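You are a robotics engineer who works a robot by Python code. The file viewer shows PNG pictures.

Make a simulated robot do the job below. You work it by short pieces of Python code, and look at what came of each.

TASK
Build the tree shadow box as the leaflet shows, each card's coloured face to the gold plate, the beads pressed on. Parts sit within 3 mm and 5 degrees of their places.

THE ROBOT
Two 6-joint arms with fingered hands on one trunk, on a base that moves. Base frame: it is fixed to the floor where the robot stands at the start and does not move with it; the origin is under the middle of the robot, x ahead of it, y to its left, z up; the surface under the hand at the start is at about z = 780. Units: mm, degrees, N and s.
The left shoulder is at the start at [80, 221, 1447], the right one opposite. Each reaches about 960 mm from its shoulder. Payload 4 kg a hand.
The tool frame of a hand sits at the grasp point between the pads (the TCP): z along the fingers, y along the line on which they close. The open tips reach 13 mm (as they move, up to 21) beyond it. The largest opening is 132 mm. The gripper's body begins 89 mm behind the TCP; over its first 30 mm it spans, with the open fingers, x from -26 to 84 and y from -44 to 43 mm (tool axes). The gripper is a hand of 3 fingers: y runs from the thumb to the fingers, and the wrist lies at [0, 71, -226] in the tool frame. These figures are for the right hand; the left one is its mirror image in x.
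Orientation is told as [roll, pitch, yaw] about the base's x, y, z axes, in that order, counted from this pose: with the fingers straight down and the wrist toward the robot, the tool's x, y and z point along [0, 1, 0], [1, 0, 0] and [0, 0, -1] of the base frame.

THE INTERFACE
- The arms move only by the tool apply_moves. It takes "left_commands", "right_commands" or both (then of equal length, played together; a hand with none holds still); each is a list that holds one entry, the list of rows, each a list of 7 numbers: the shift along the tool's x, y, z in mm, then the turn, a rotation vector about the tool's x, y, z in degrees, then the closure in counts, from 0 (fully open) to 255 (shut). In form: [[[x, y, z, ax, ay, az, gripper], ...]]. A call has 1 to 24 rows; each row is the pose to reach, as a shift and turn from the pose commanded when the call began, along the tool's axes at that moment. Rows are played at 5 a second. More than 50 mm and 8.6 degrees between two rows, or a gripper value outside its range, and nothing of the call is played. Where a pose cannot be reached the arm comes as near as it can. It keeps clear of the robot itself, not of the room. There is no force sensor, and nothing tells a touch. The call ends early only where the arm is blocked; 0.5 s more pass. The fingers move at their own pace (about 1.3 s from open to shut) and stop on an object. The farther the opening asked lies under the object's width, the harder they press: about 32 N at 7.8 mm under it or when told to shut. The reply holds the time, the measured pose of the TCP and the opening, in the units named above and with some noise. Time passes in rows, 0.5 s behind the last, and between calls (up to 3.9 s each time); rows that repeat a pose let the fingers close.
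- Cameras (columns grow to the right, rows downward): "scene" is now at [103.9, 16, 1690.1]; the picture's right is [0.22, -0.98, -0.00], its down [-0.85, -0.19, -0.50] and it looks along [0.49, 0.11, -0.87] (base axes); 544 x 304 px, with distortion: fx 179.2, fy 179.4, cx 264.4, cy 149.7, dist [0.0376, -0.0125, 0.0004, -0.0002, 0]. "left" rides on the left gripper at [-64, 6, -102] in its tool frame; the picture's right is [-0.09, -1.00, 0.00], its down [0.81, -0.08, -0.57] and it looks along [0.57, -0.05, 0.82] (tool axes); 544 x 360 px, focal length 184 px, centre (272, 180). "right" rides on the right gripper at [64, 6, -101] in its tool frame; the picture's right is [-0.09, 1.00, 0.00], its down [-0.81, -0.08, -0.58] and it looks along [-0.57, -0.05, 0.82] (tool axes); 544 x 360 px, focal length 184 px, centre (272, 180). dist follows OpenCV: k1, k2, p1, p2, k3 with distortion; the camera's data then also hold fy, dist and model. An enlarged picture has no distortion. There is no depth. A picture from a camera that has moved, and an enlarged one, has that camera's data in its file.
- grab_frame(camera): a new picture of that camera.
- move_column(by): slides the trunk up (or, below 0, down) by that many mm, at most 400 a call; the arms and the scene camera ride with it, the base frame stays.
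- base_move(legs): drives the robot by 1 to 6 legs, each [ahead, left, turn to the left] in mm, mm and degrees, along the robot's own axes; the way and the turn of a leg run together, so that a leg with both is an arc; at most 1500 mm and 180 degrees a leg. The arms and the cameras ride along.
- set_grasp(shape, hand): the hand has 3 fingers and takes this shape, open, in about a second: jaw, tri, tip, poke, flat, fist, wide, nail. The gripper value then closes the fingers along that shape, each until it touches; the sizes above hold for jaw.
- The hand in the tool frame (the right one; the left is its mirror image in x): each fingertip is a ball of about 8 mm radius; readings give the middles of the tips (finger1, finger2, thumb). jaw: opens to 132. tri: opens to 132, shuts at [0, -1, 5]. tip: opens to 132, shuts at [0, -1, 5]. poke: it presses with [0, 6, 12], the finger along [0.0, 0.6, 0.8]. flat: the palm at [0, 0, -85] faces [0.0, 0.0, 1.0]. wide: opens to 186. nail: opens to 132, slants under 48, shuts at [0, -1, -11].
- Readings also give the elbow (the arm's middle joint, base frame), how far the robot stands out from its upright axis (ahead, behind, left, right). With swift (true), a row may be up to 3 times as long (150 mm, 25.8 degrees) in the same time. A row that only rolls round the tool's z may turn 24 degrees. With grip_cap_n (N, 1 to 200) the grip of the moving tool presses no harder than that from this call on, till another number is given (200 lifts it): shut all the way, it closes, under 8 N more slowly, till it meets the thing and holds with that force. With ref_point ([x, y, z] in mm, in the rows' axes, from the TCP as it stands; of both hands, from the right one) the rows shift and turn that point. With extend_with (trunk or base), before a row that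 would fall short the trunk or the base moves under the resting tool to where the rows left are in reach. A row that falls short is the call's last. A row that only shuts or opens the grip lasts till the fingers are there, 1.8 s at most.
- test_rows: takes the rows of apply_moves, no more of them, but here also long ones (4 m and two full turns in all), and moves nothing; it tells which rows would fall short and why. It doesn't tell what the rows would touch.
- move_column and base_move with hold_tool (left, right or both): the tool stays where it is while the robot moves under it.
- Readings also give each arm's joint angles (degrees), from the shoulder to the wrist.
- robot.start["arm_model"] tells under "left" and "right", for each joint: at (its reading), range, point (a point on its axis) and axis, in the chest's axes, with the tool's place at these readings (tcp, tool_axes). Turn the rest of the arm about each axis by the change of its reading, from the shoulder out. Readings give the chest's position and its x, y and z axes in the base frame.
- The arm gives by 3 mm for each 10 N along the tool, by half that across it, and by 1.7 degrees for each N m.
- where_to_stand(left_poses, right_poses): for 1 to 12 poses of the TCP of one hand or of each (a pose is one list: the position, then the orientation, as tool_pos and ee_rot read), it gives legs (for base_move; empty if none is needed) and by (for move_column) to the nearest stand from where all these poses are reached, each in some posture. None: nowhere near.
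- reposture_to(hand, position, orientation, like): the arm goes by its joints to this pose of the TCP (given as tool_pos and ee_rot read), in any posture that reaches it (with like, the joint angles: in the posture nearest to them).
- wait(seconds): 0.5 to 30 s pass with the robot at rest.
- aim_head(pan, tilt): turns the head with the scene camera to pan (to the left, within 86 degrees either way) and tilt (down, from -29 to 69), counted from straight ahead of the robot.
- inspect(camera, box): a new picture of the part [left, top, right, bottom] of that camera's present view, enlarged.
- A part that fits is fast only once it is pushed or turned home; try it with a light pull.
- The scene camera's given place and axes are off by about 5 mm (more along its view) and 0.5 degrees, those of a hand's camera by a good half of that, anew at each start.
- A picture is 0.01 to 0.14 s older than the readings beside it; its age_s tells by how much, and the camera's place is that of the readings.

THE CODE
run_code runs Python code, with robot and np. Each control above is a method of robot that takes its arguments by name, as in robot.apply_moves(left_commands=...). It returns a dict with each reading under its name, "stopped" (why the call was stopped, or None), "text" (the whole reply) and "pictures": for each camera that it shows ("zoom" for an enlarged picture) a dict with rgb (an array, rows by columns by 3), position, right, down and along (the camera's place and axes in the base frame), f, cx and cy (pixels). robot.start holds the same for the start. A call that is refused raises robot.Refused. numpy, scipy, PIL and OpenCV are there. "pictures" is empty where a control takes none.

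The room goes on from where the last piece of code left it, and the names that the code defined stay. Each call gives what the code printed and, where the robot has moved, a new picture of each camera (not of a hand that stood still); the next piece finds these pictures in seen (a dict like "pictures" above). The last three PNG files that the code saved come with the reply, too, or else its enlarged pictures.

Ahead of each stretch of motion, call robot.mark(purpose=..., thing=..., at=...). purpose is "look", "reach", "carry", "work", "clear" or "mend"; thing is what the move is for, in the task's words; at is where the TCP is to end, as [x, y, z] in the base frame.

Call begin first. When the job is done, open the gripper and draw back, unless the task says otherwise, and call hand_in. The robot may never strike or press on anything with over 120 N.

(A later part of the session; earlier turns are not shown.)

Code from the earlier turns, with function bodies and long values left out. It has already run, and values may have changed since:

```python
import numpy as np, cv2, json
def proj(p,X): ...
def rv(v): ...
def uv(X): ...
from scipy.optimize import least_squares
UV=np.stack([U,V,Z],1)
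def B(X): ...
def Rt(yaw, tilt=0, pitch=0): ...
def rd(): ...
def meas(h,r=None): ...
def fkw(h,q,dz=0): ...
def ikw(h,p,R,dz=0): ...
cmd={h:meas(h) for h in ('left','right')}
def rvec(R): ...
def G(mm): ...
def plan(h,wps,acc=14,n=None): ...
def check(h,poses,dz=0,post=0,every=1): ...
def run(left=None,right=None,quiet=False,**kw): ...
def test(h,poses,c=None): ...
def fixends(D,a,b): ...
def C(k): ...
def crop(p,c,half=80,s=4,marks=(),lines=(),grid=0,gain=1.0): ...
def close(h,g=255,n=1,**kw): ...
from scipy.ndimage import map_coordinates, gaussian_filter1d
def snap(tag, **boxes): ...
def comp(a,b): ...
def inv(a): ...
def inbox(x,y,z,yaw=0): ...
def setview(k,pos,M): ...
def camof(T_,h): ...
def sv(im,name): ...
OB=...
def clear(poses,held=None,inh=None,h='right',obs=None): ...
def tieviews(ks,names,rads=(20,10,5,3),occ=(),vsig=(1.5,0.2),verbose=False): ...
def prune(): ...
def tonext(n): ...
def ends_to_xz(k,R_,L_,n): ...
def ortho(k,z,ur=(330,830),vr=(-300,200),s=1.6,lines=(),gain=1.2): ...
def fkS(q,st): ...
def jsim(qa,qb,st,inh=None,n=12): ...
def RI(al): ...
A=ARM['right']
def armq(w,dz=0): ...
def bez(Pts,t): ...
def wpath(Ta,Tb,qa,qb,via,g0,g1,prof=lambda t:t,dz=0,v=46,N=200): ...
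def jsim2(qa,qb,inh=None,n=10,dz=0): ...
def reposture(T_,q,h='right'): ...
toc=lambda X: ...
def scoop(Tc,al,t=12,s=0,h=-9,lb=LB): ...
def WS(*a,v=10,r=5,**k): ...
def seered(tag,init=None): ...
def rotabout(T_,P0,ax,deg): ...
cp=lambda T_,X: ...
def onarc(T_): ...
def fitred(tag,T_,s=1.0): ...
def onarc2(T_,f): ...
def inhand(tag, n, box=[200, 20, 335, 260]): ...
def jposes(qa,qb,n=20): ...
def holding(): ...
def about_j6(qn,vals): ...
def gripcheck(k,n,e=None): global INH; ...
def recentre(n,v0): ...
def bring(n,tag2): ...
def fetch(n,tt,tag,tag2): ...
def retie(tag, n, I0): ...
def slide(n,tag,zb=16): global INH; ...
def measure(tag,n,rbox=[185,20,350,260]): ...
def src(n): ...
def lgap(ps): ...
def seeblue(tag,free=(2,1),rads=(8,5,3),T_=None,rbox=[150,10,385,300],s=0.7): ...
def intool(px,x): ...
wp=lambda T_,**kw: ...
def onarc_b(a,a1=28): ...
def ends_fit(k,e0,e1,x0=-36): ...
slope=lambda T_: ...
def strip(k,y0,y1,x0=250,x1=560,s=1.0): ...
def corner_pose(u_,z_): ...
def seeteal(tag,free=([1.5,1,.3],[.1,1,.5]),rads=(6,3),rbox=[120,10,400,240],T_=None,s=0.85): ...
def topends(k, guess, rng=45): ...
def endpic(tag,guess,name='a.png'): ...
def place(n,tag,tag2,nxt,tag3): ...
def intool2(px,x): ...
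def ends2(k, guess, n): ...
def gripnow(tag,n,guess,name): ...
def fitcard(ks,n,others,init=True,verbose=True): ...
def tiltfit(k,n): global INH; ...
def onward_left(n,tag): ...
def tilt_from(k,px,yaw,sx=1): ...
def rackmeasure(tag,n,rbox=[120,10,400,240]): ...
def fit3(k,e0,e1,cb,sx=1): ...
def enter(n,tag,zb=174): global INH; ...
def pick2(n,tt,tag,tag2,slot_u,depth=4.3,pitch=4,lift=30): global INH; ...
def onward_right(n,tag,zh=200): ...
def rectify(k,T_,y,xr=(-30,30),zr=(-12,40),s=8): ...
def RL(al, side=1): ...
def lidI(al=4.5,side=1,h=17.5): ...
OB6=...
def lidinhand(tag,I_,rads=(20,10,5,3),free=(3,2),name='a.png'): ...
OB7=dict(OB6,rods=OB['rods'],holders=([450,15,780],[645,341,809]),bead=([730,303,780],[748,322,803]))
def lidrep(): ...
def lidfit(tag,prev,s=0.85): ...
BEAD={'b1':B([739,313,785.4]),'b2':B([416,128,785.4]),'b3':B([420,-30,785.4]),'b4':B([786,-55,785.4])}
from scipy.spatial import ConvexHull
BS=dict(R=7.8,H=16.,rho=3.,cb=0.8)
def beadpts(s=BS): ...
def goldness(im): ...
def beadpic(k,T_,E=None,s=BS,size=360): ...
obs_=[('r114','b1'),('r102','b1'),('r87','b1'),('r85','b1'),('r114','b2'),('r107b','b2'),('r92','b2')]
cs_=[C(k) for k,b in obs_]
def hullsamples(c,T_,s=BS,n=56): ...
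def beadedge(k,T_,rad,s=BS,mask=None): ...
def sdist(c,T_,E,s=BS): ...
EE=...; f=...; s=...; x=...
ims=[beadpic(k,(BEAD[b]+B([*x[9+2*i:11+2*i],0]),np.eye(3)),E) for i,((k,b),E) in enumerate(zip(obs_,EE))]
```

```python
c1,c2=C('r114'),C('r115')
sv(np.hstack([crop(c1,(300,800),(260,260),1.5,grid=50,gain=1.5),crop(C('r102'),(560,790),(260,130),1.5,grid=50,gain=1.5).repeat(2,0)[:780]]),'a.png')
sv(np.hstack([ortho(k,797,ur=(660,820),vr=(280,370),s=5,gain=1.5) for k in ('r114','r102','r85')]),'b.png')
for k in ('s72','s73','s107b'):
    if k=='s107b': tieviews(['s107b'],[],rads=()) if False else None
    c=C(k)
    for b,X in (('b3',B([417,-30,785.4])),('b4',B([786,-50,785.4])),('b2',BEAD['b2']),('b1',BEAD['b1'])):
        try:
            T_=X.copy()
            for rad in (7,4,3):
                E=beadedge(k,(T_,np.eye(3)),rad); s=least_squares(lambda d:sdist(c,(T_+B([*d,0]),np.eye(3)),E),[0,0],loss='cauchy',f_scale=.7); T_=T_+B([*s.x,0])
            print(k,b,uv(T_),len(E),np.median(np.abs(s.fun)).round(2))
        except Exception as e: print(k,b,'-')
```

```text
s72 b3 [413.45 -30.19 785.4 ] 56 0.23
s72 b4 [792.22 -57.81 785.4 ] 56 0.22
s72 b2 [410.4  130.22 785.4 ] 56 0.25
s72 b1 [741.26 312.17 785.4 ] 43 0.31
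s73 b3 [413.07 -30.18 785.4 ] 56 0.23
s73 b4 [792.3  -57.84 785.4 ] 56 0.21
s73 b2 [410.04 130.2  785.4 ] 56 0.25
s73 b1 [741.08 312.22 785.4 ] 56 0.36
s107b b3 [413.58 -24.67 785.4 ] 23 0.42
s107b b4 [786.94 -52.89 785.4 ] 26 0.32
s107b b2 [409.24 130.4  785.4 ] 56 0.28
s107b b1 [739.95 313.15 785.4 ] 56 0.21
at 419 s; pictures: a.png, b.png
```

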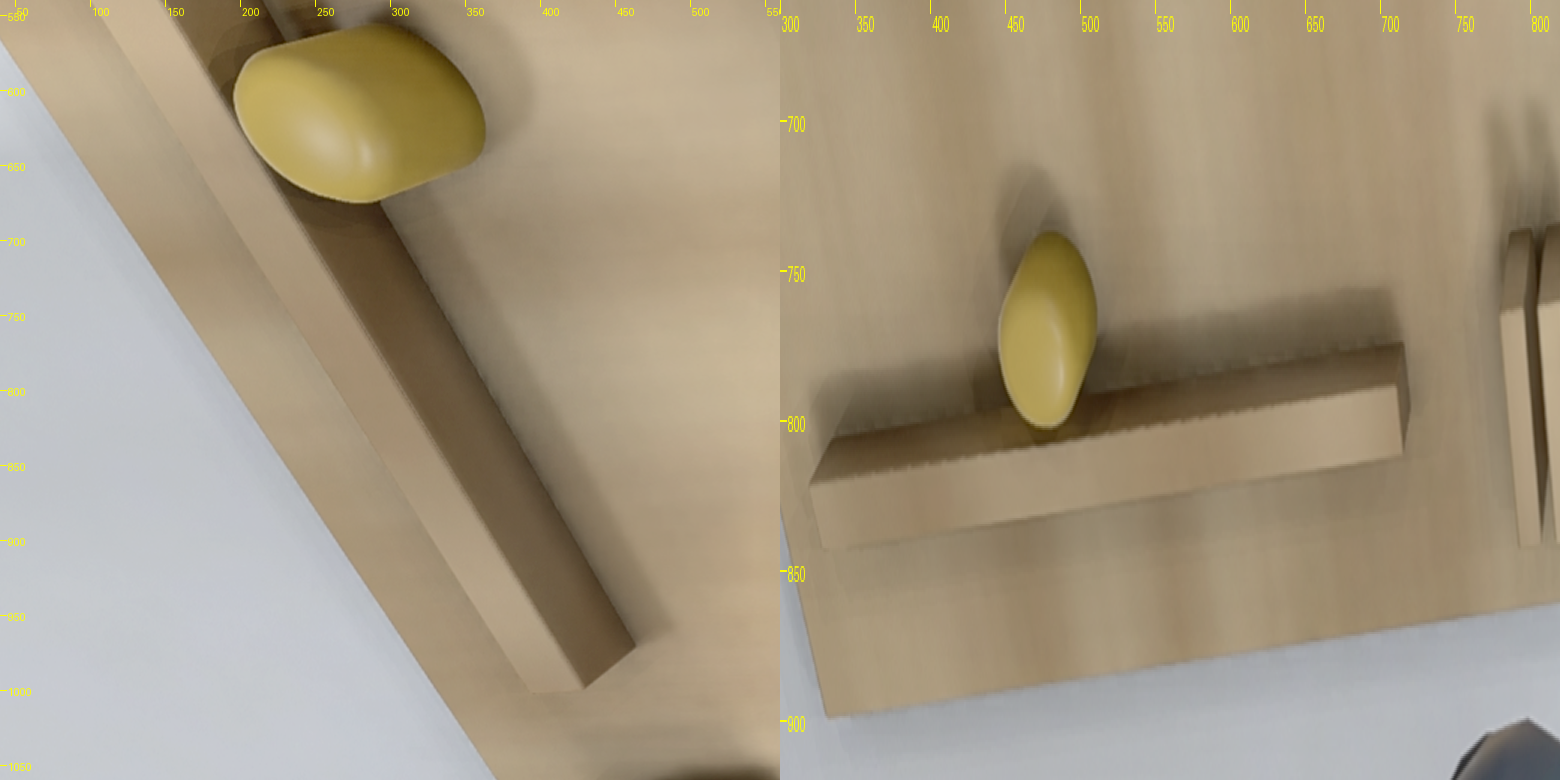

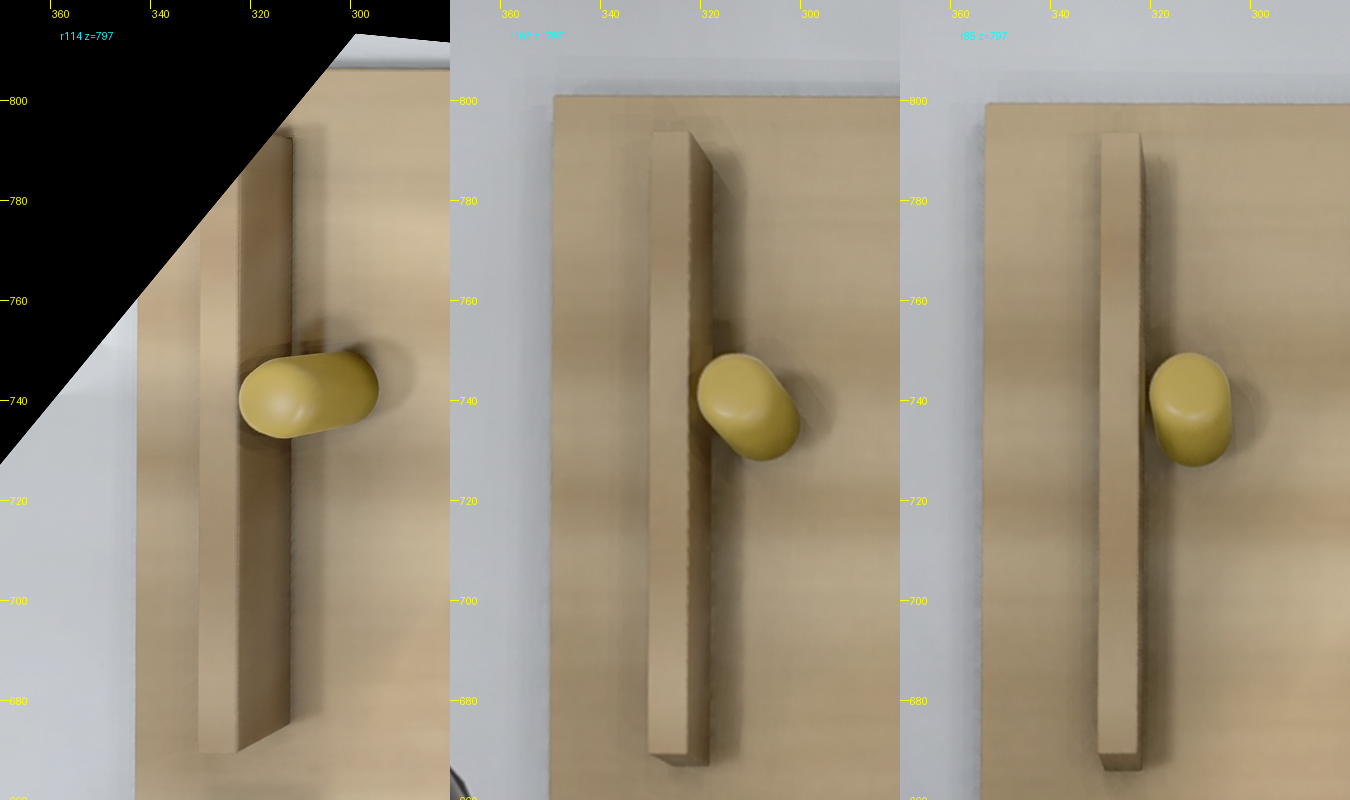

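```python
BEAD['b3']=B([413.3,-30.2,785.4]); BEAD['b4']=B([792.2,-57.8,785.4]); BEAD['b1']=B([740.7,312.1,785.4]); BEAD['b2']=B([410.4,130.0,785.4])
RODS={'FL':(-52,82),'FR':(-52,-82),'BL':(52,82),'BR':(52,-82)}
def RB(al): return rv([al,0,0])@np.diag([1.,-1,-1])      # bead axes in the tool frame
def beadI(al=4.5,h=9.8,y=2.4): R=RB(al); return (np.array([0,y,4.5])-R@[0,0,h],R)
IB=beadI()
def beadT(X,yaw,I_=None):
    # bead upright at X, such that the hand has this yaw
    return (X,Rt(yaw)@RB(0))
t_=comp(beadT(BEAD['b1'],-90),inv(IB)); print(uv(t_[0]),UV.T@t_[1][:,2], [np.round(uv(cp(t_,f)),1) for f in ((12,11,5.3),(0,-12,3.4))])
def scan(X,dz,yaws=range(-150,61,30)):
    s_=''
    for yw in yaws:
        t_=comp(beadT(X,yw),inv(IB)); s,d=ikw('right',*t_,dz); s_+=' %4d:%s'%(yw,'   --- d%d  '%d if s is None else '%4d/%4d d%d'%(s[0][4],s[0][5],d))
    return s_
for dz in (0,-60):
    print('dz',dz)
    for b,X in BEAD.items(): print(b,scan(X,dz))
    for r_,(x_,y_) in RODS.items(): print(r_,scan(inbox(x_,y_,225)[0],dz))
```

```text
[740.7  314.85 799.5 ] [ 0.   -0.08 -1.  ] [array([752.7, 303.5, 795.1]), array([740.7, 326.5, 795.2])]
dz 0
b1  -150: -54/ 157 d658 -120: -64/ 122 d670  -90: -78/  92 d690  -60: -88/  64 d712  -30:   --- d730      0:   --- d740     30:   --- d740     60:   --- d729  
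b2  -150: -70/ 128 d425 -120: -89/ 100 d437  -90:-106/  77 d452  -60:-121/  52 d465  -30:-131/  22 d473    0:-132/ -10 d474   30:-125/ -42 d468   60:-112/ -68 d457
b3  -150: -88/ 104 d478 -120:-106/  80 d495  -90:-121/  54 d511  -60:-130/  24 d520  -30:-132/ -10 d522    0:-126/ -42 d515   30:-113/ -70 d502   60: -96/ -94 d485
b4  -150:   --- d737   -120:   --- d758    -90:   --- d780    -60:   --- d798    -30:   --- d807      0:   --- d805     30:   --- d793     60:   --- d773  
FL  -150: -86/-145 d629 -120: -81/-174 d619  -90: -83/ 156 d623  -60: -92/ 129 d640  -30:-104/ 102 d664    0:-116/  74 d689   30:-125/  42 d708   60:-127/   7 d716
FR  -150:-101/-155 d476 -120: -97/-179 d469  -90:-100/ 156 d476  -60:-110/ 133 d494  -30:-123/ 111 d519    0:-138/  87 d543   30:-152/  55 d559   60:-159/   1 d566
BL  -150: -78/-151 d662 -120: -75/ 177 d656  -90: -79/ 147 d664  -60: -88/ 118 d683  -30: -99/  88 d708    0:   --- d732     30:   --- d749     60:   --- d754  
BR  -150: -95/-162 d519 -120: -93/ 171 d516  -90: -99/ 146 d528  -60:-110/ 123 d549  -30:-124/  99 d574    0:-138/  72 d597   30:-150/  35 d610   60:-152/ -16 d612
dz -60
b1  -150: -64/ 160 d627 -120: -73/ 127 d640  -90: -87/  99 d660  -60:-101/  72 d683  -30:-110/  43 d702    0:-114/  13 d713   30:-114/ -16 d712   60:-110/ -46 d701
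b2  -150: -79/ 133 d374 -120: -97/ 106 d388  -90:-115/  83 d405  -60:-130/  58 d419  -30:-140/  26 d428    0:-142/ -12 d429   30:-135/ -47 d423   60:-121/ -74 d410
b3  -150: -97/ 110 d434 -120:-114/  86 d453  -90:-129/  61 d469  -60:-140/  28 d480  -30:-142/ -12 d482    0:-135/ -48 d474   30:-121/ -76 d460   60:-104/-100 d442
b4  -150: -62/ 116 d709 -120:   --- d731    -90:   --- d754    -60:   --- d773    -30:   --- d782      0:   --- d780     30:   --- d767     60:   --- d746  
FL  -150: -93/-147 d619 -120: -88/-174 d609  -90: -90/ 158 d614  -60: -98/ 132 d631  -30:-110/ 107 d655    0:-122/  79 d681   30:-132/  46 d700   60:-137/   8 d708
FR  -150:-109/-158 d464 -120:-106/-179 d456  -90:-109/ 159 d463  -60:-116/ 138 d482  -30:-128/ 118 d508    0:-143/  97 d532   30:-157/  67 d549   60:-166/   1 d555
BL  -150: -85/-153 d653 -120: -82/ 177 d647  -90: -86/ 149 d655  -60: -94/ 121 d675  -30:-105/  93 d700    0:   --- d724     30:   --- d741     60:   --- d746  
BR  -150:-102/-164 d508 -120:-101/ 172 d505  -90:-106/ 150 d517  -60:-116/ 128 d539  -30:-129/ 106 d564    0:-143/  80 d587   30:-156/  41 d601   60:-159/ -20 d603
at 419 s; pictures: none, as the robot has not moved
```

```python
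cmd['right']=meas('right')
def wristpath(Ta,Tb,via,g0,g1,v=44,N=160,dz=0,lift=0,j6max=110):
    # the wrist runs on a curve, the three wrist joints turn evenly
    qa=ikw('right',*Ta,dz)[0][0]; qb=ikw('right',*Tb,dz)[0][0]; wa=cp(Ta,A.wt); wb=cp(Tb,A.wt); D=[]
    for t in np.linspace(0,1,N):
        w=bez([wa]+[B(x) for x in via]+[wb],t); q=np.r_[armq(w,dz),qa[3:]*(1-t)+qb[3:]*t]; D.append((*fkw('right',q,dz),g0+(g1-g0)*min(1,1.5*t),v))
    return fixends(D,Ta,Tb)
PSI1=-156
def twopoint(X,psi,z):
    R=Rt(psi)@rv([-2.5,0,0]); mid=np.array([-6,0,4.4]); return X+[0,0,z]-R@mid,R
T1=twopoint(BEAD['b1']+B([0,-0.4,0]),PSI1,10.2); H1=(T1[0]+[0,0,36],T1[1])
for f in ((-12,17.3,5),(0,-17.8,4),(12,17.3,5),(-12,14.6,5),(0,-15.1,4)): print(np.round(uv(cp(T1,f)),1))
check('right',[(*T1,255),(*H1,255)])
ps=plan('right',[dict(p=cmd['right'][0]+[0,0,42],v=22,r=16),dict(p=B([590,440,1030]),R=Rt(-118),r=90),dict(p=H1[0]+B([-8,4,50]),R=H1[1],g=G(19.5),r=40),dict(p=H1[0],v=22)],acc=12)
OB8=dict(lidtop=([400,590,780],[545,780,1000]),handle=([448,676,990],[492,692,1030]),rodRF=OB6['rodRF'],rodRB=OB6['rodRB'],leaf=OB['leaf'],wall=OB['wall'],holders=OB7['holders'])
check('right',ps,every=2); clear(ps[2:],obs=OB8); test('right',ps)
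```

```text
[722.4 310.1 795.8]
[759.4 313.5 795.2]
[732.2 288.2 795.8]
[724.9 311.2 795.6]
[756.9 312.4 795.3]
0 [743 306 800] tilt 2 wrist [ 688  281 1029] low 787 d 651 ([13, 25, 63, 9, -52, 165], 7.5)
1 [743 306 836] tilt 2 wrist [ 688  281 1065] low 823 d 631 ([13, 25, 70, 9, -58, 166], 6.3)
0 [ 470  685 1023] tilt 3 wrist [ 461  628 1253] low 1010 d 564 ([-32, 33, 89, 15, -88, 159], 12.6)
2 [ 476  671 1057] tilt 3 wrist [ 467  614 1287] low 1044 d 548 ([-31, 34, 93, 15, -93, 161], 11.4)
4 [ 513  596 1049] tilt 2 wrist [ 496  536 1277] low 1036 d 509 ([-23, 28, 103, 16, -96, 160], 12.2)
6 [ 553  515 1039] tilt 1 wrist [ 528  453 1266] low 1026 d 479 ([-13, 23, 109, 19, -96, 158], 14.3)
8 [ 599  441 1015] tilt 0 wrist [ 563  382 1242] low 1002 d 479 ([-3, 20, 109, 19, -93, 156], 15.8)
10 [652 384 968] tilt 1 wrist [ 606  336 1196] low 956 d 514 ([4, 19, 101, 16, -85, 158], 13.7)
12 [707 336 914] tilt 2 wrist [ 653  302 1143] low 902 d 568 ([10, 21, 88, 11, -73, 164], 8.2)
14 [739 309 860] tilt 2 wrist [ 683  284 1088] low 847 d 616 ([12, 24, 75, 8, -63, 167], 5.4)
16 [743 306 836] tilt 2 wrist [ 688  281 1065] low 823 d 631 ([13, 25, 70, 9, -58, 166], 6.3)
{'lidtop': (31, 3), 'handle': (12, 0), 'rodRF': (65, 0), 'rodRB': (29, 2), 'leaf': (44, 7), 'wall': (87, 14), 'holders': (61, 14)}
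every row is in reach
right fingertips at the last pose, as now bent (base frame): [[779.0, 96.0, 833.0], [774.0, 119.0, 833.0], [820.0, 115.0, 832.0]]
at 419 s; pictures: scene
```

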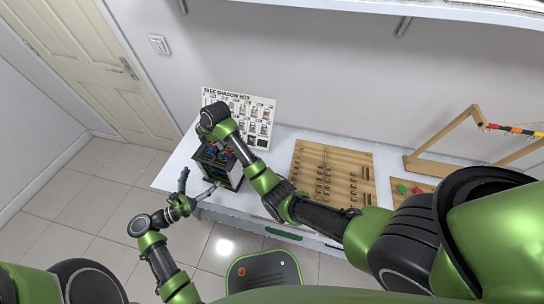

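```python
robot.mark(purpose='reach',thing='bead',at=[float(x) for x in T1[0]])
run(right=ps)
def findbead(k,X,rads=(14,7,4,3),mask=None,zsig=1.2):
    # the upright bead's place as this view sees it (its size gives the range)
    c=C(k); Xn=X.copy()
    for rad in rads:
        E=beadedge(k,(Xn,np.eye(3)),rad,mask=mask); s=least_squares(lambda d:np.r_[sdist(c,(Xn+d,np.eye(3)),E),(Xn[2]+d[2]-X[2])/zsig*1.0],np.zeros(3),loss='cauchy',f_scale=max(1.,rad/4)); Xn=Xn+s.x
    return Xn,E,np.median(np.abs(s.fun))
def coarsebead(k,X,rng=7):
    c=C(k); best=(-1,None); q,nn=hullsamples(c,(X,np.eye(3))); q0=proj(c,X+[0,0,8])[0]
    G_=np.array([B([a,b,0]) for a in np.arange(-rng,rng+.1,.5) for b in np.arange(-rng,rng+.1,.5)]); sh=proj(c,X+[0,0,8]+G_)-q0
    im=np.sqrt(c['rgb'].astype(np.float32)+2); g=cv2.GaussianBlur(im[...,0]*.5+im[...,1]*.5-im[...,2],(0,0),1.5); at=lambda p:map_coordinates(g,[p[...,1],p[...,0]],order=1,mode='nearest')
    Q=q[None]+sh[:,None]; sc=np.clip(at(Q-3*nn)-at(Q+3*nn),-1,1.5).mean(1); return X+G_[np.argmax(sc)]
def hoverbead(tag,b,box=[190,20,360,200]):
    prune(); k=snap(tag,right=box)[0]; tm=meas('right'); setview(k,*camof(tm,'right')); X,E,med=findbead(k,coarsebead(k,BEAD[b]),rads=(7,4,3))
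    d=BEAD[b]-X; tt=(tm[0]+d,tm[1]); print('seen at',uv(X),'n',len(E),'med',round(med,2),'tool',uv(tt[0]),'off',UV.T@(tt[0]-cmd['right'][0]))
    pic=beadpic(k,(X,np.eye(3)),E,size=500); setview(k,*camof(tt,'right')); return k,tt,pic
k,tt,pic=hoverbead('120','b1'); c=C(k)
rail=[[proj(c,B([u_,v_,z_]))[0] for u_ in (690,790)] for v_,z_ in ((322.2,797.4),(330.2,797.4),(322.2,785.4))]
H_,W0_=c['rgb'].shape[:2]; im=crop(c,(W0_//2,H_//2),(W0_//2,H_//2),0.9,lines=[(l,'red') for l in rail]); im[:500,:500]=pic if False else im[:500,:500]; sv(im,'a.png'); sv(pic,'b.png'); print(rd()['right_fingertips'])
```

```text
right uv [743.62 307.39 836.3 ] err [0.3  1.09 0.3 ] rot err [ 0.13 -0.05  0.3 ] open 20.1 q [ 12.6  24.9  70.    8.8 -58.1 165.6]
t 423.9 chest z 1398.3 stopped None
seen at [741.13 313.53 786.14] n 56 med 0.25 tool [743.19 305.96 835.56] off [-0.13 -0.34 -0.44]
[[11.9, 18.0, 4.9], [-12.0, 17.5, 5.0], [0.0, -19.2, 3.5]]
at 424 s; pictures: scene, right, a.png, b.png
```

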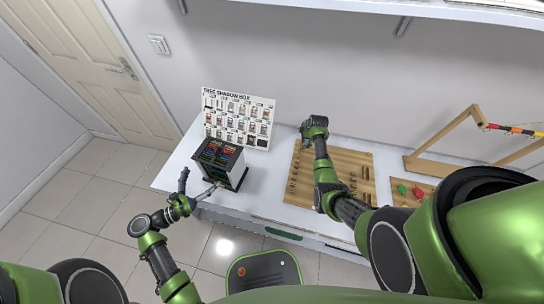

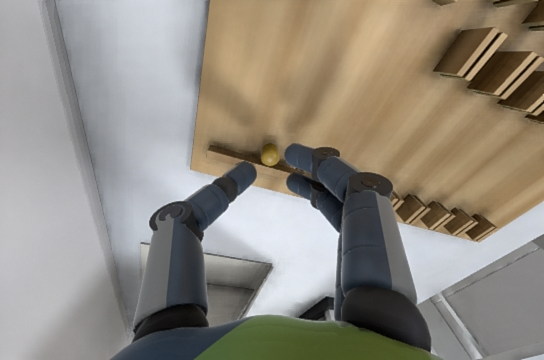

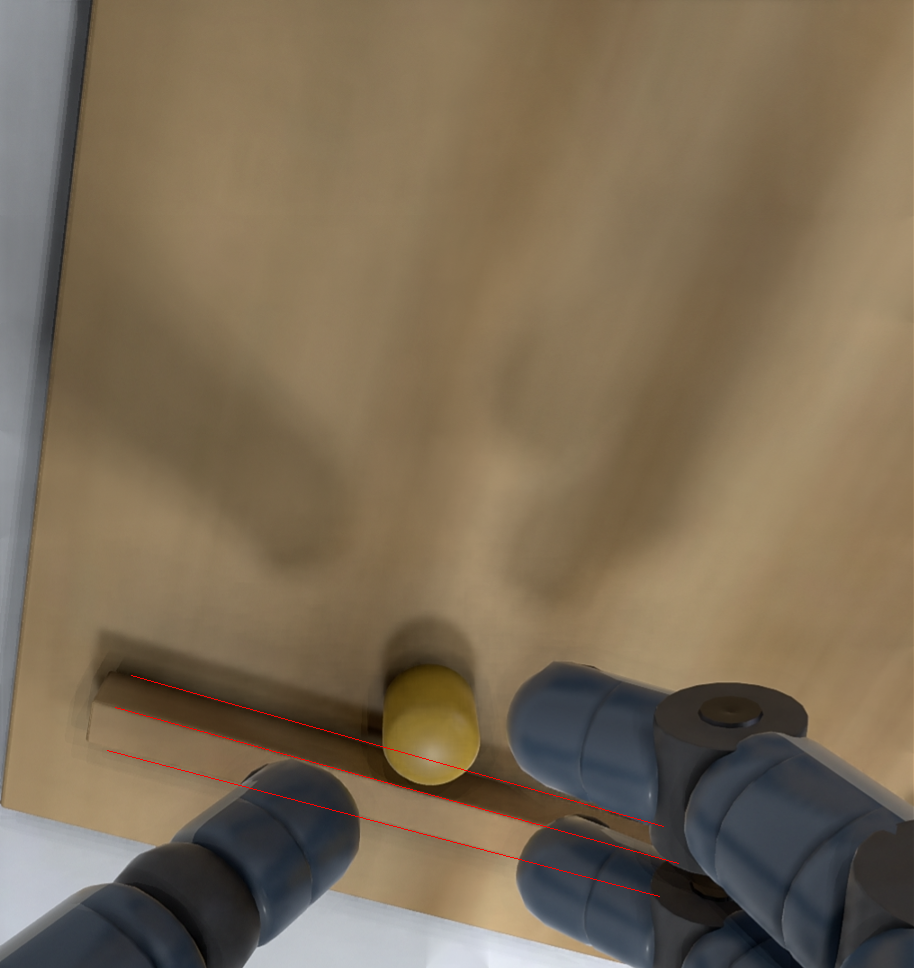

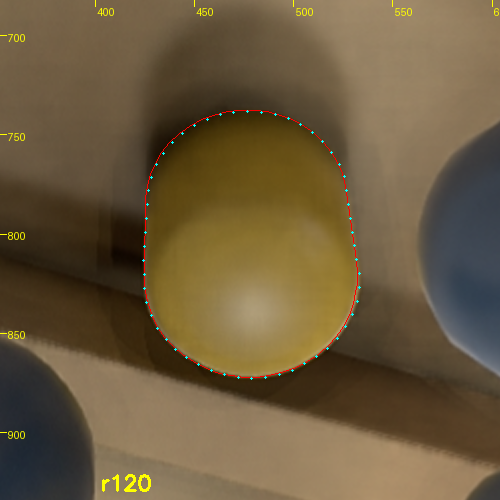

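```python
cmd['right']=tt; Tg=(T1[0]+B([0,-0.4,0]),T1[1])
ps=plan('right',[dict(p=Tg[0]+[0,0,14],R=Tg[1],v=14,r=4),dict(p=Tg[0],v=7)],acc=6); run(right=ps)
def beadinhand(tag,I_,rads=(14,7,4,3),sig=(3,3,2,6,6),box=[225,110,320,215],name='a.png',mask=None,coarse=True):
    prune(); k=snap(tag,right=box)[0]; setview(k,*camof(cmd['right'],'right')); c=C(k); T0_=comp(cmd['right'],I_); x=np.zeros(5)
    mk=lambda x:(T0_[0]+T0_[1]@(x[:3]+np.array([0,0,9.])-rv([*x[3:],0])@[0,0,9.]),T0_[1]@rv([*x[3:],0]))
    for rad in rads:
        E=beadedge(k,mk(x),rad,mask=mask); s=least_squares(lambda y:np.r_[sdist(c,mk(y),E),y/np.array(sig)],x,loss='cauchy',f_scale=max(1.,rad/4)); x=s.x
    I2=comp(inv(cmd['right']),mk(x)); print(tag,'bead mid in hand',np.round(cp(I2,(0,0,9.8)),2),'tilt',np.round(rvec(I2[1]@RB(0).T)[:2],2),'n',len(E),'med',np.median(np.abs(s.fun)).round(2))
    H_,W0_=c['rgb'].shape[:2]; sv(np.hstack([beadpic(k,mk(x),E,size=600),cv2.resize(crop(c,(W0_//2,H_//2),(W0_//2,H_//2),1),(600*W0_//H_,600))]),name); return I2
I_=comp(inv(cmd['right']),beadT(BEAD['b1'],PSI1)); I2=beadinhand('121',I_,sig=(3,3,2,.3,.3),name='b.png')
close('right',255,grip_cap_n=5); print(rd()['right_fingertips']); I2=beadinhand('122',I2,sig=(3,3,1,2,2))
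```

```text
right uv [744.84 305.43 802.3 ] err [ 1.53 -0.47  2.3 ] rot err [-0.   0.  -0.3] open 20.1 q [ 12.6  25.6  63.    9.2 -51.9 164.9]
t 425.4 chest z 1398.3 stopped None
121 bead mid in hand [-7.78  0.22  5.47] tilt [ 2.21 -0.01] n 56 med 0.25
right uv [744.89 305.65 802.2 ] err [ 1.57 -0.25  2.2 ] rot err [-0.   0.  -0.3] open 5.9 q [ 12.6  25.6  63.    9.2 -51.9 164.9]
t 426.6 chest z 1398.3 stopped None
[[12.1, 5.4, 4.2], [-11.4, 14.2, 5.9], [0.3, -10.5, 3.8]]
122 bead mid in hand [-8.54  0.75  5.52] tilt [ 4.   -1.47] n 35 med 0.48
at 427 s; pictures: scene, right, b.png, a.png
```

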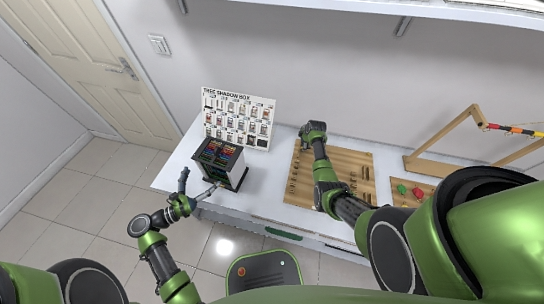

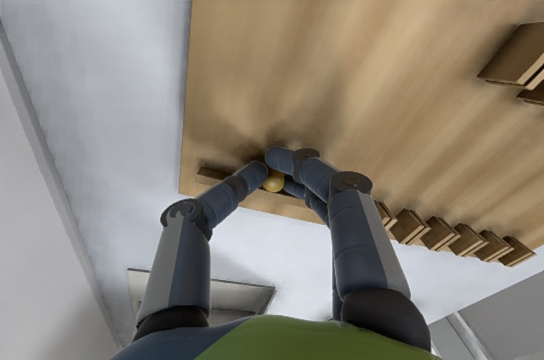

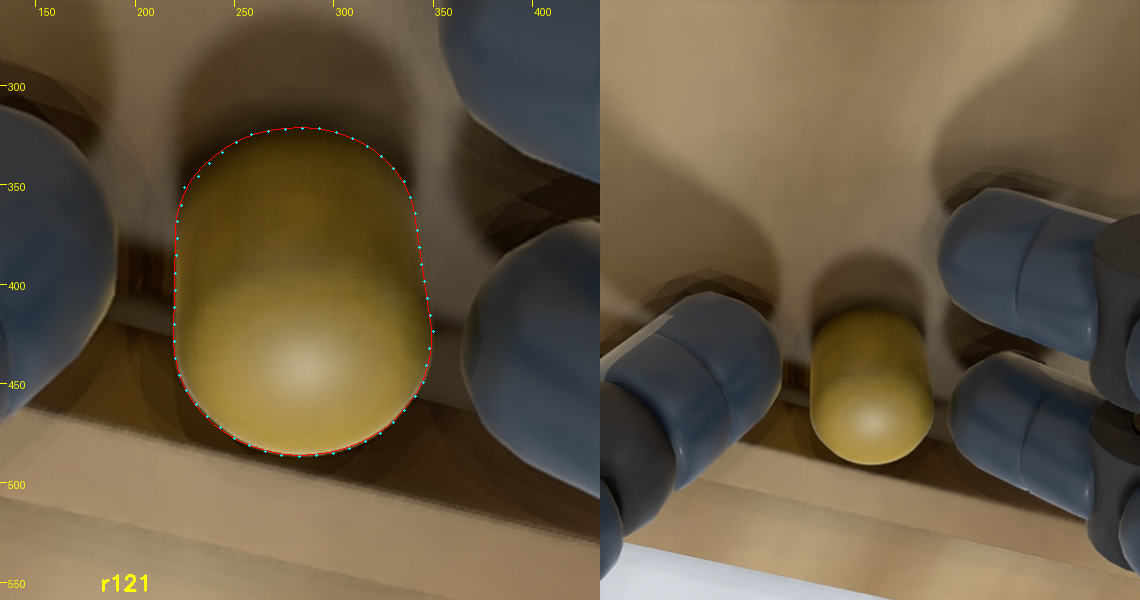

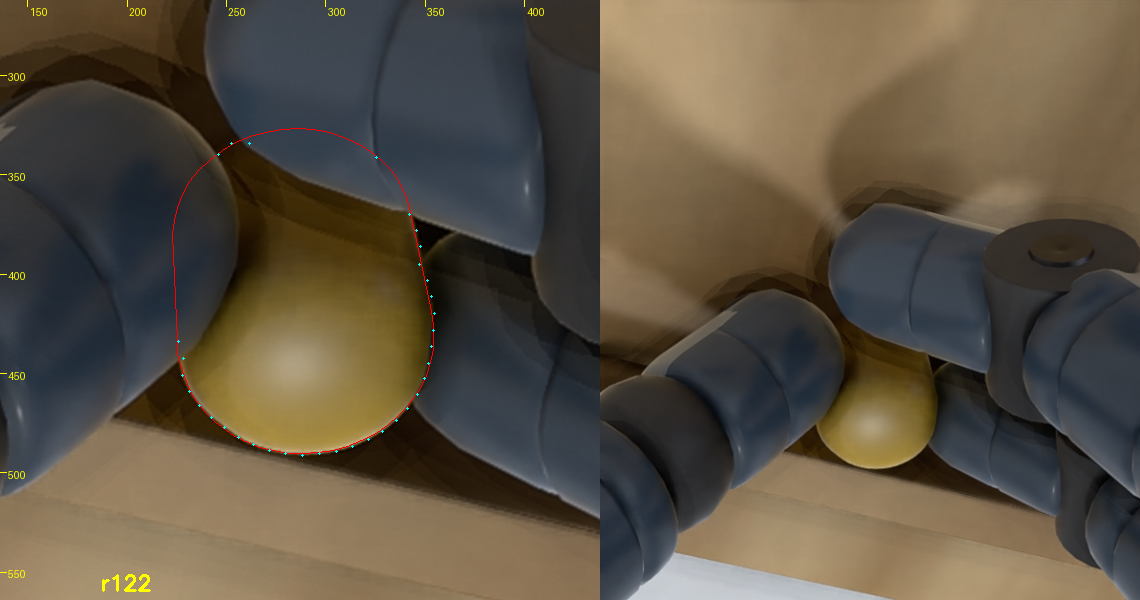

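```python
robot.mark(purpose='work',thing='bead',at=[float(x) for x in cmd['right'][0]+B([0,-11,0])])
ps=plan('right',[dict(p=cmd['right'][0]+B([0,-11,0]),v=5)],acc=4); run(right=ps); print(rd()['right_fingertips'])
I2=beadinhand('123',I2,sig=(3,3,1,2,2),name='b.png')
close('right',G(22)); I3=beadinhand('124',I2,sig=(3,3,2,.5,.5)); print(rd()['right_fingertips'])
```

```text
right uv [745.78 294.93 801.8 ] err [2.47 0.04 1.8 ] rot err [-0.   0.  -0.3] open 5.5 q [ 13.7  25.1  63.9  10.  -52.4 163.6]
t 427.9 chest z 1398.3 stopped None
[[12.1, 5.4, 4.2], [-11.4, 14.2, 5.9], [0.4, -12.1, 4.1]]
123 bead mid in hand [-8.34  0.26  5.53] tilt [ 2.97 -1.85] n 38 med 0.42
right uv [745.74 294.72 801.8 ] err [ 2.42 -0.18  1.8 ] rot err [-0.   0.  -0.3] open 21.0 q [ 13.7  25.1  63.9   9.9 -52.4 163.6]
t 429.0 chest z 1398.3 stopped None
124 bead mid in hand [-9.09  0.32  6.25] tilt [2.37 0.88] n 56 med 0.2
[[11.9, 17.1, 5.1], [-12.6, 18.9, 5.0], [0.1, -20.1, 4.1]]
at 429 s; pictures: scene, right, b.png, a.png
```

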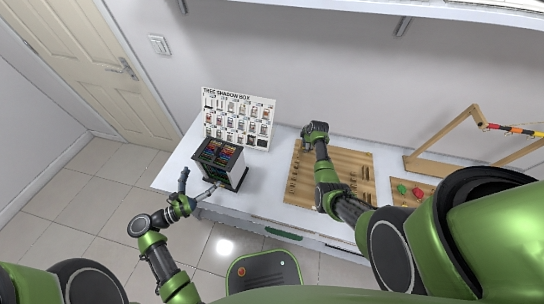

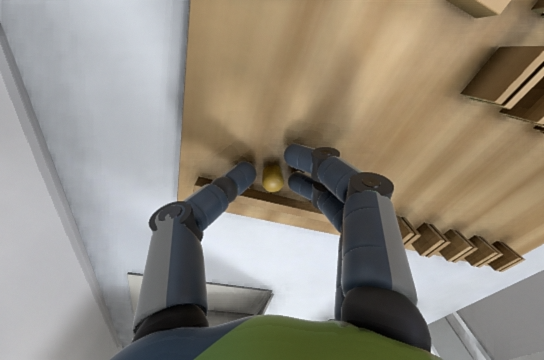

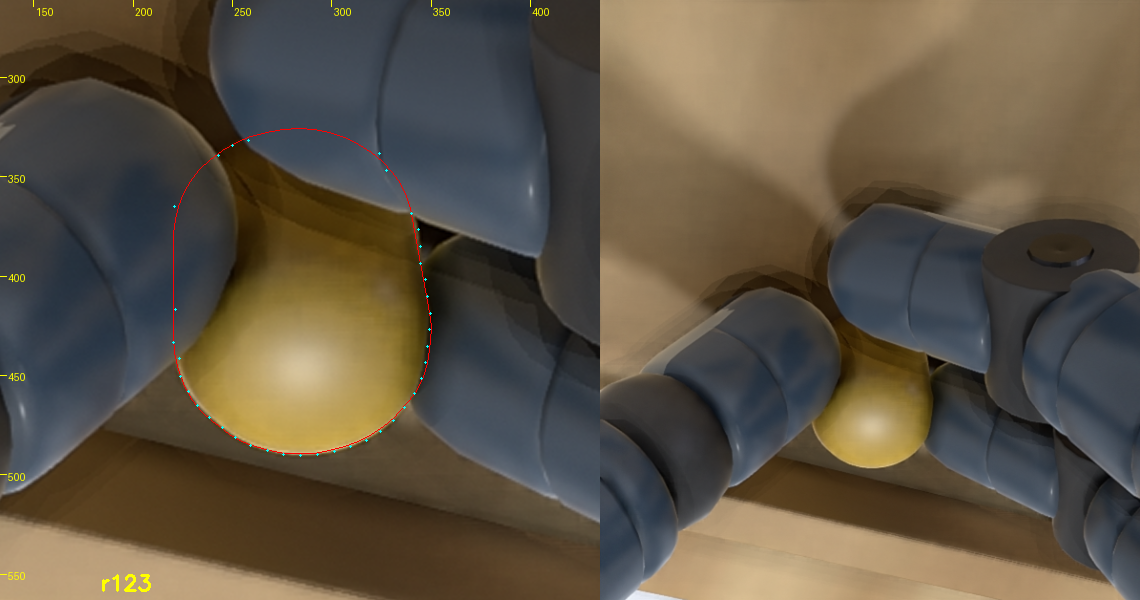

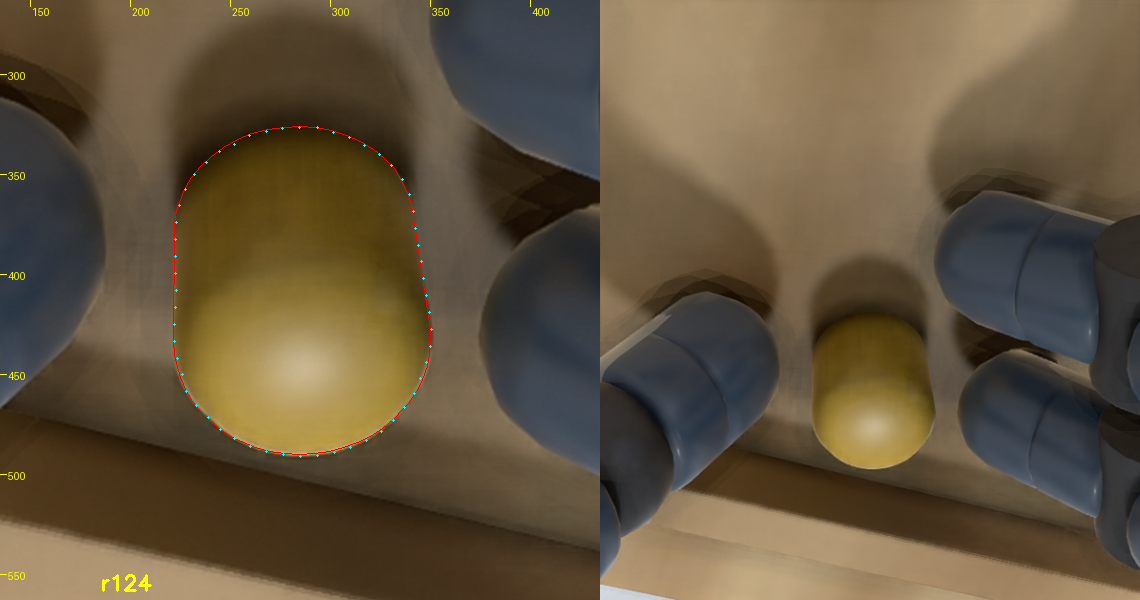

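```python
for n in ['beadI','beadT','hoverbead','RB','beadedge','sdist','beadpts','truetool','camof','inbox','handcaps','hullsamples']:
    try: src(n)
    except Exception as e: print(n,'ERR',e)
print(IB,I3,BS,BEAD,RODS,PSI1)
print(OB8)
print({k:v for k,v in rd().items() if k not in ('pictures','text')})
```

```text
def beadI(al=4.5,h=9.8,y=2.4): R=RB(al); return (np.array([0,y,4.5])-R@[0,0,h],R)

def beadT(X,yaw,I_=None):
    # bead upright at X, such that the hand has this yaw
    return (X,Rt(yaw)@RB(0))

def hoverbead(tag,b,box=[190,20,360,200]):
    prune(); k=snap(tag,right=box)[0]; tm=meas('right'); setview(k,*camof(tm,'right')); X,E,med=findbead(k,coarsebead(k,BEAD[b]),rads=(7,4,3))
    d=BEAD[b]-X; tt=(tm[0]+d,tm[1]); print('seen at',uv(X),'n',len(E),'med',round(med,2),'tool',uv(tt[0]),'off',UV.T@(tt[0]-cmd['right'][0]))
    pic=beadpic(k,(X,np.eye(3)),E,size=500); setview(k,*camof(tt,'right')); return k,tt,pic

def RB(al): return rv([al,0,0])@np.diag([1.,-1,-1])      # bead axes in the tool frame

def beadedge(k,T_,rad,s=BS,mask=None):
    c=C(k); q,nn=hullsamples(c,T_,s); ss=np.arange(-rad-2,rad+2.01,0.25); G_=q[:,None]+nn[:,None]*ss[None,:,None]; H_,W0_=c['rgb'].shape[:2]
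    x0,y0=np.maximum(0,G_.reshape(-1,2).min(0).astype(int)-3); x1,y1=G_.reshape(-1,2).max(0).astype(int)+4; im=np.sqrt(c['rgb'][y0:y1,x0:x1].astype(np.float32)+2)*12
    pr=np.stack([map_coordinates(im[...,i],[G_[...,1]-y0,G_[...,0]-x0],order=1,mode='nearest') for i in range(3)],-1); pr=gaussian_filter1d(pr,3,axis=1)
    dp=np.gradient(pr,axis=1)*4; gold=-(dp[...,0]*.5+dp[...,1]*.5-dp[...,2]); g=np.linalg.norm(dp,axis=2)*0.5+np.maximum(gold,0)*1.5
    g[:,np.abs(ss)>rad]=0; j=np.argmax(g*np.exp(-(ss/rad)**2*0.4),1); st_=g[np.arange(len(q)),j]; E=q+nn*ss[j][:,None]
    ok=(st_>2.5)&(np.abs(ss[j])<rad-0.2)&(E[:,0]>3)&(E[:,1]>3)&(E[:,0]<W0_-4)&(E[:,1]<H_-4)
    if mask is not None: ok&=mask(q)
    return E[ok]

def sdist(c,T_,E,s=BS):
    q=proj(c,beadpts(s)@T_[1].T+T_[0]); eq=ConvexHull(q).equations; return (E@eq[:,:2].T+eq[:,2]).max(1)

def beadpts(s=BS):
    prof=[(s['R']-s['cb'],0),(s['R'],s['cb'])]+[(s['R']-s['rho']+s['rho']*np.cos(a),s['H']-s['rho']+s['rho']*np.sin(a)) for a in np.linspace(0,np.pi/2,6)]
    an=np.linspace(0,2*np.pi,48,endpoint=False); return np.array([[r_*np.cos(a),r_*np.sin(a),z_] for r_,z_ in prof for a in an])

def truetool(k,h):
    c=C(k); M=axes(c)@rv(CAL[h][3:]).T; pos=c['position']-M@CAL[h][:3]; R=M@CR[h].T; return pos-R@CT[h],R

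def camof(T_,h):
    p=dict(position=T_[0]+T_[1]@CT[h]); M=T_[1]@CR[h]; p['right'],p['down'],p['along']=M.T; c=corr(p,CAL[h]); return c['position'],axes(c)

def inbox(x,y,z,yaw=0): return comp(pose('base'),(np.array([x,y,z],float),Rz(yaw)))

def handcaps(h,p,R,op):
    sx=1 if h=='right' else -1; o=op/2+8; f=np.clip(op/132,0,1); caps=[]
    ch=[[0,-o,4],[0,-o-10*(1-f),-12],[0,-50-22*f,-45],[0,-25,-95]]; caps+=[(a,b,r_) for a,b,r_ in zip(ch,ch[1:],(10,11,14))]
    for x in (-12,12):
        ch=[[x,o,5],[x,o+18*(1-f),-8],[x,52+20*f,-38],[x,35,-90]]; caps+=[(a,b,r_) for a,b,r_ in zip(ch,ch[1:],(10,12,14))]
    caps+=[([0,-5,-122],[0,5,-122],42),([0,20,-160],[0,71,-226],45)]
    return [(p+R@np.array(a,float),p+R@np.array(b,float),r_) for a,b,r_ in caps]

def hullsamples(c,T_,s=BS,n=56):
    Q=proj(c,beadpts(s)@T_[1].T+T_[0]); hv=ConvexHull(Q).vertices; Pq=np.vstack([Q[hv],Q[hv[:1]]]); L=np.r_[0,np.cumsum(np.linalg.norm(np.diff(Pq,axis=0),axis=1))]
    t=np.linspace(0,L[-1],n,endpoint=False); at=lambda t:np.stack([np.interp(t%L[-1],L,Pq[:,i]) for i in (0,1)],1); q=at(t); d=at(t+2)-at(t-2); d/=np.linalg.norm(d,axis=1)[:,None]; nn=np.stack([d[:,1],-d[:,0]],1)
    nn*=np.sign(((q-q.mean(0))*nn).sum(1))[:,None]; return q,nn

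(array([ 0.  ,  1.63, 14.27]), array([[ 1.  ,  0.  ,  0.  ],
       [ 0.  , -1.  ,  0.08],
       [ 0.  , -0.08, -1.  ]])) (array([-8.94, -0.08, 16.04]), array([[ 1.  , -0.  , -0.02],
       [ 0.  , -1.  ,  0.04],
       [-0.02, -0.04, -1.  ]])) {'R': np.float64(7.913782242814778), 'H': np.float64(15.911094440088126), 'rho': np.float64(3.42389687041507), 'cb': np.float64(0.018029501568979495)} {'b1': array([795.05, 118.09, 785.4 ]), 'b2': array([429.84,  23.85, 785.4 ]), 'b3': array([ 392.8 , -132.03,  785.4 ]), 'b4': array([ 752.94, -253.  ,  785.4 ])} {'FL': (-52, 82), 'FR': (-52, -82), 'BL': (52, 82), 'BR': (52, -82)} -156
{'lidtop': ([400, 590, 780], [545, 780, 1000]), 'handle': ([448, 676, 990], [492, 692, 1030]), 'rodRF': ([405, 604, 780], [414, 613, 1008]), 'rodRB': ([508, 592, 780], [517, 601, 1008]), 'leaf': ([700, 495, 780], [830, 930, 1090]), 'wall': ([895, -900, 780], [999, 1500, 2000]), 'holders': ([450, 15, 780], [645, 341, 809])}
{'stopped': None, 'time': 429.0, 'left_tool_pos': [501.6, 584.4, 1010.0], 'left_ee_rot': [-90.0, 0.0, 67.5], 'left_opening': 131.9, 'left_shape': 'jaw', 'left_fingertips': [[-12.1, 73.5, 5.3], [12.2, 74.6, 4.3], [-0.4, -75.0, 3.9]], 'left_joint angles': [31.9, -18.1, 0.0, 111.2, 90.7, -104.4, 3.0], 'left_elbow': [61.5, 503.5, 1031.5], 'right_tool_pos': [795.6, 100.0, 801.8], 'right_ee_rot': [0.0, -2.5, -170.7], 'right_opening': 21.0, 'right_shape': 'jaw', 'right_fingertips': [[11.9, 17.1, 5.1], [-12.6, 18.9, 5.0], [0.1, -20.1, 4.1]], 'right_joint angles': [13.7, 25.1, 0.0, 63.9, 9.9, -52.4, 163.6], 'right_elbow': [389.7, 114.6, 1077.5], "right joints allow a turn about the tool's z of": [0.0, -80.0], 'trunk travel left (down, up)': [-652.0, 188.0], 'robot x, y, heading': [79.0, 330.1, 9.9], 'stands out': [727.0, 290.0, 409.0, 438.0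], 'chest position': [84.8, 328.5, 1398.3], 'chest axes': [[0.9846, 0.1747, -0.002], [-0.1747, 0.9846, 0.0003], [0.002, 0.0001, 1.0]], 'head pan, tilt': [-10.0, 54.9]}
at 429 s; pictures: none, as the robot has not moved
```

```python
from PIL import Image
a=robot.grab_frame(camera='right')['pictures']['right']['rgb']; s_=robot.grab_frame(camera='scene')['pictures']['scene']['rgb']; l_=robot.grab_frame(camera='left')['pictures']['left']['rgb']
sv(np.vstack([cv2.resize(a,(1088,720)),cv2.resize(s_,(1088,608))]),'b.png'); sv(cv2.resize(l_,(1088,720)),'c.png')
I4=beadinhand('125',I3)
print(cmd['right'], meas('right'), uv(cmd['right'][0]), uv(meas('right')[0]))
```

```text
125 bead mid in hand [-9.25  0.29  6.42] tilt [2.14 1.44] n 56 med 0.25
(array([793.3 , 100.78, 800.  ]), array([[ 0.17, -0.99, -0.04],
       [-0.99, -0.17, -0.01],
       [ 0.  ,  0.04, -1.  ]])) (array([795.6, 100. , 801.8]), array([[ 0.16, -0.99, -0.04],
       [-0.99, -0.16, -0.01],
       [-0.  ,  0.04, -1.  ]])) [743.32 294.9  800.  ] [745.74 294.72 801.8 ]
at 429 s; pictures: b.png, c.png, a.png
```

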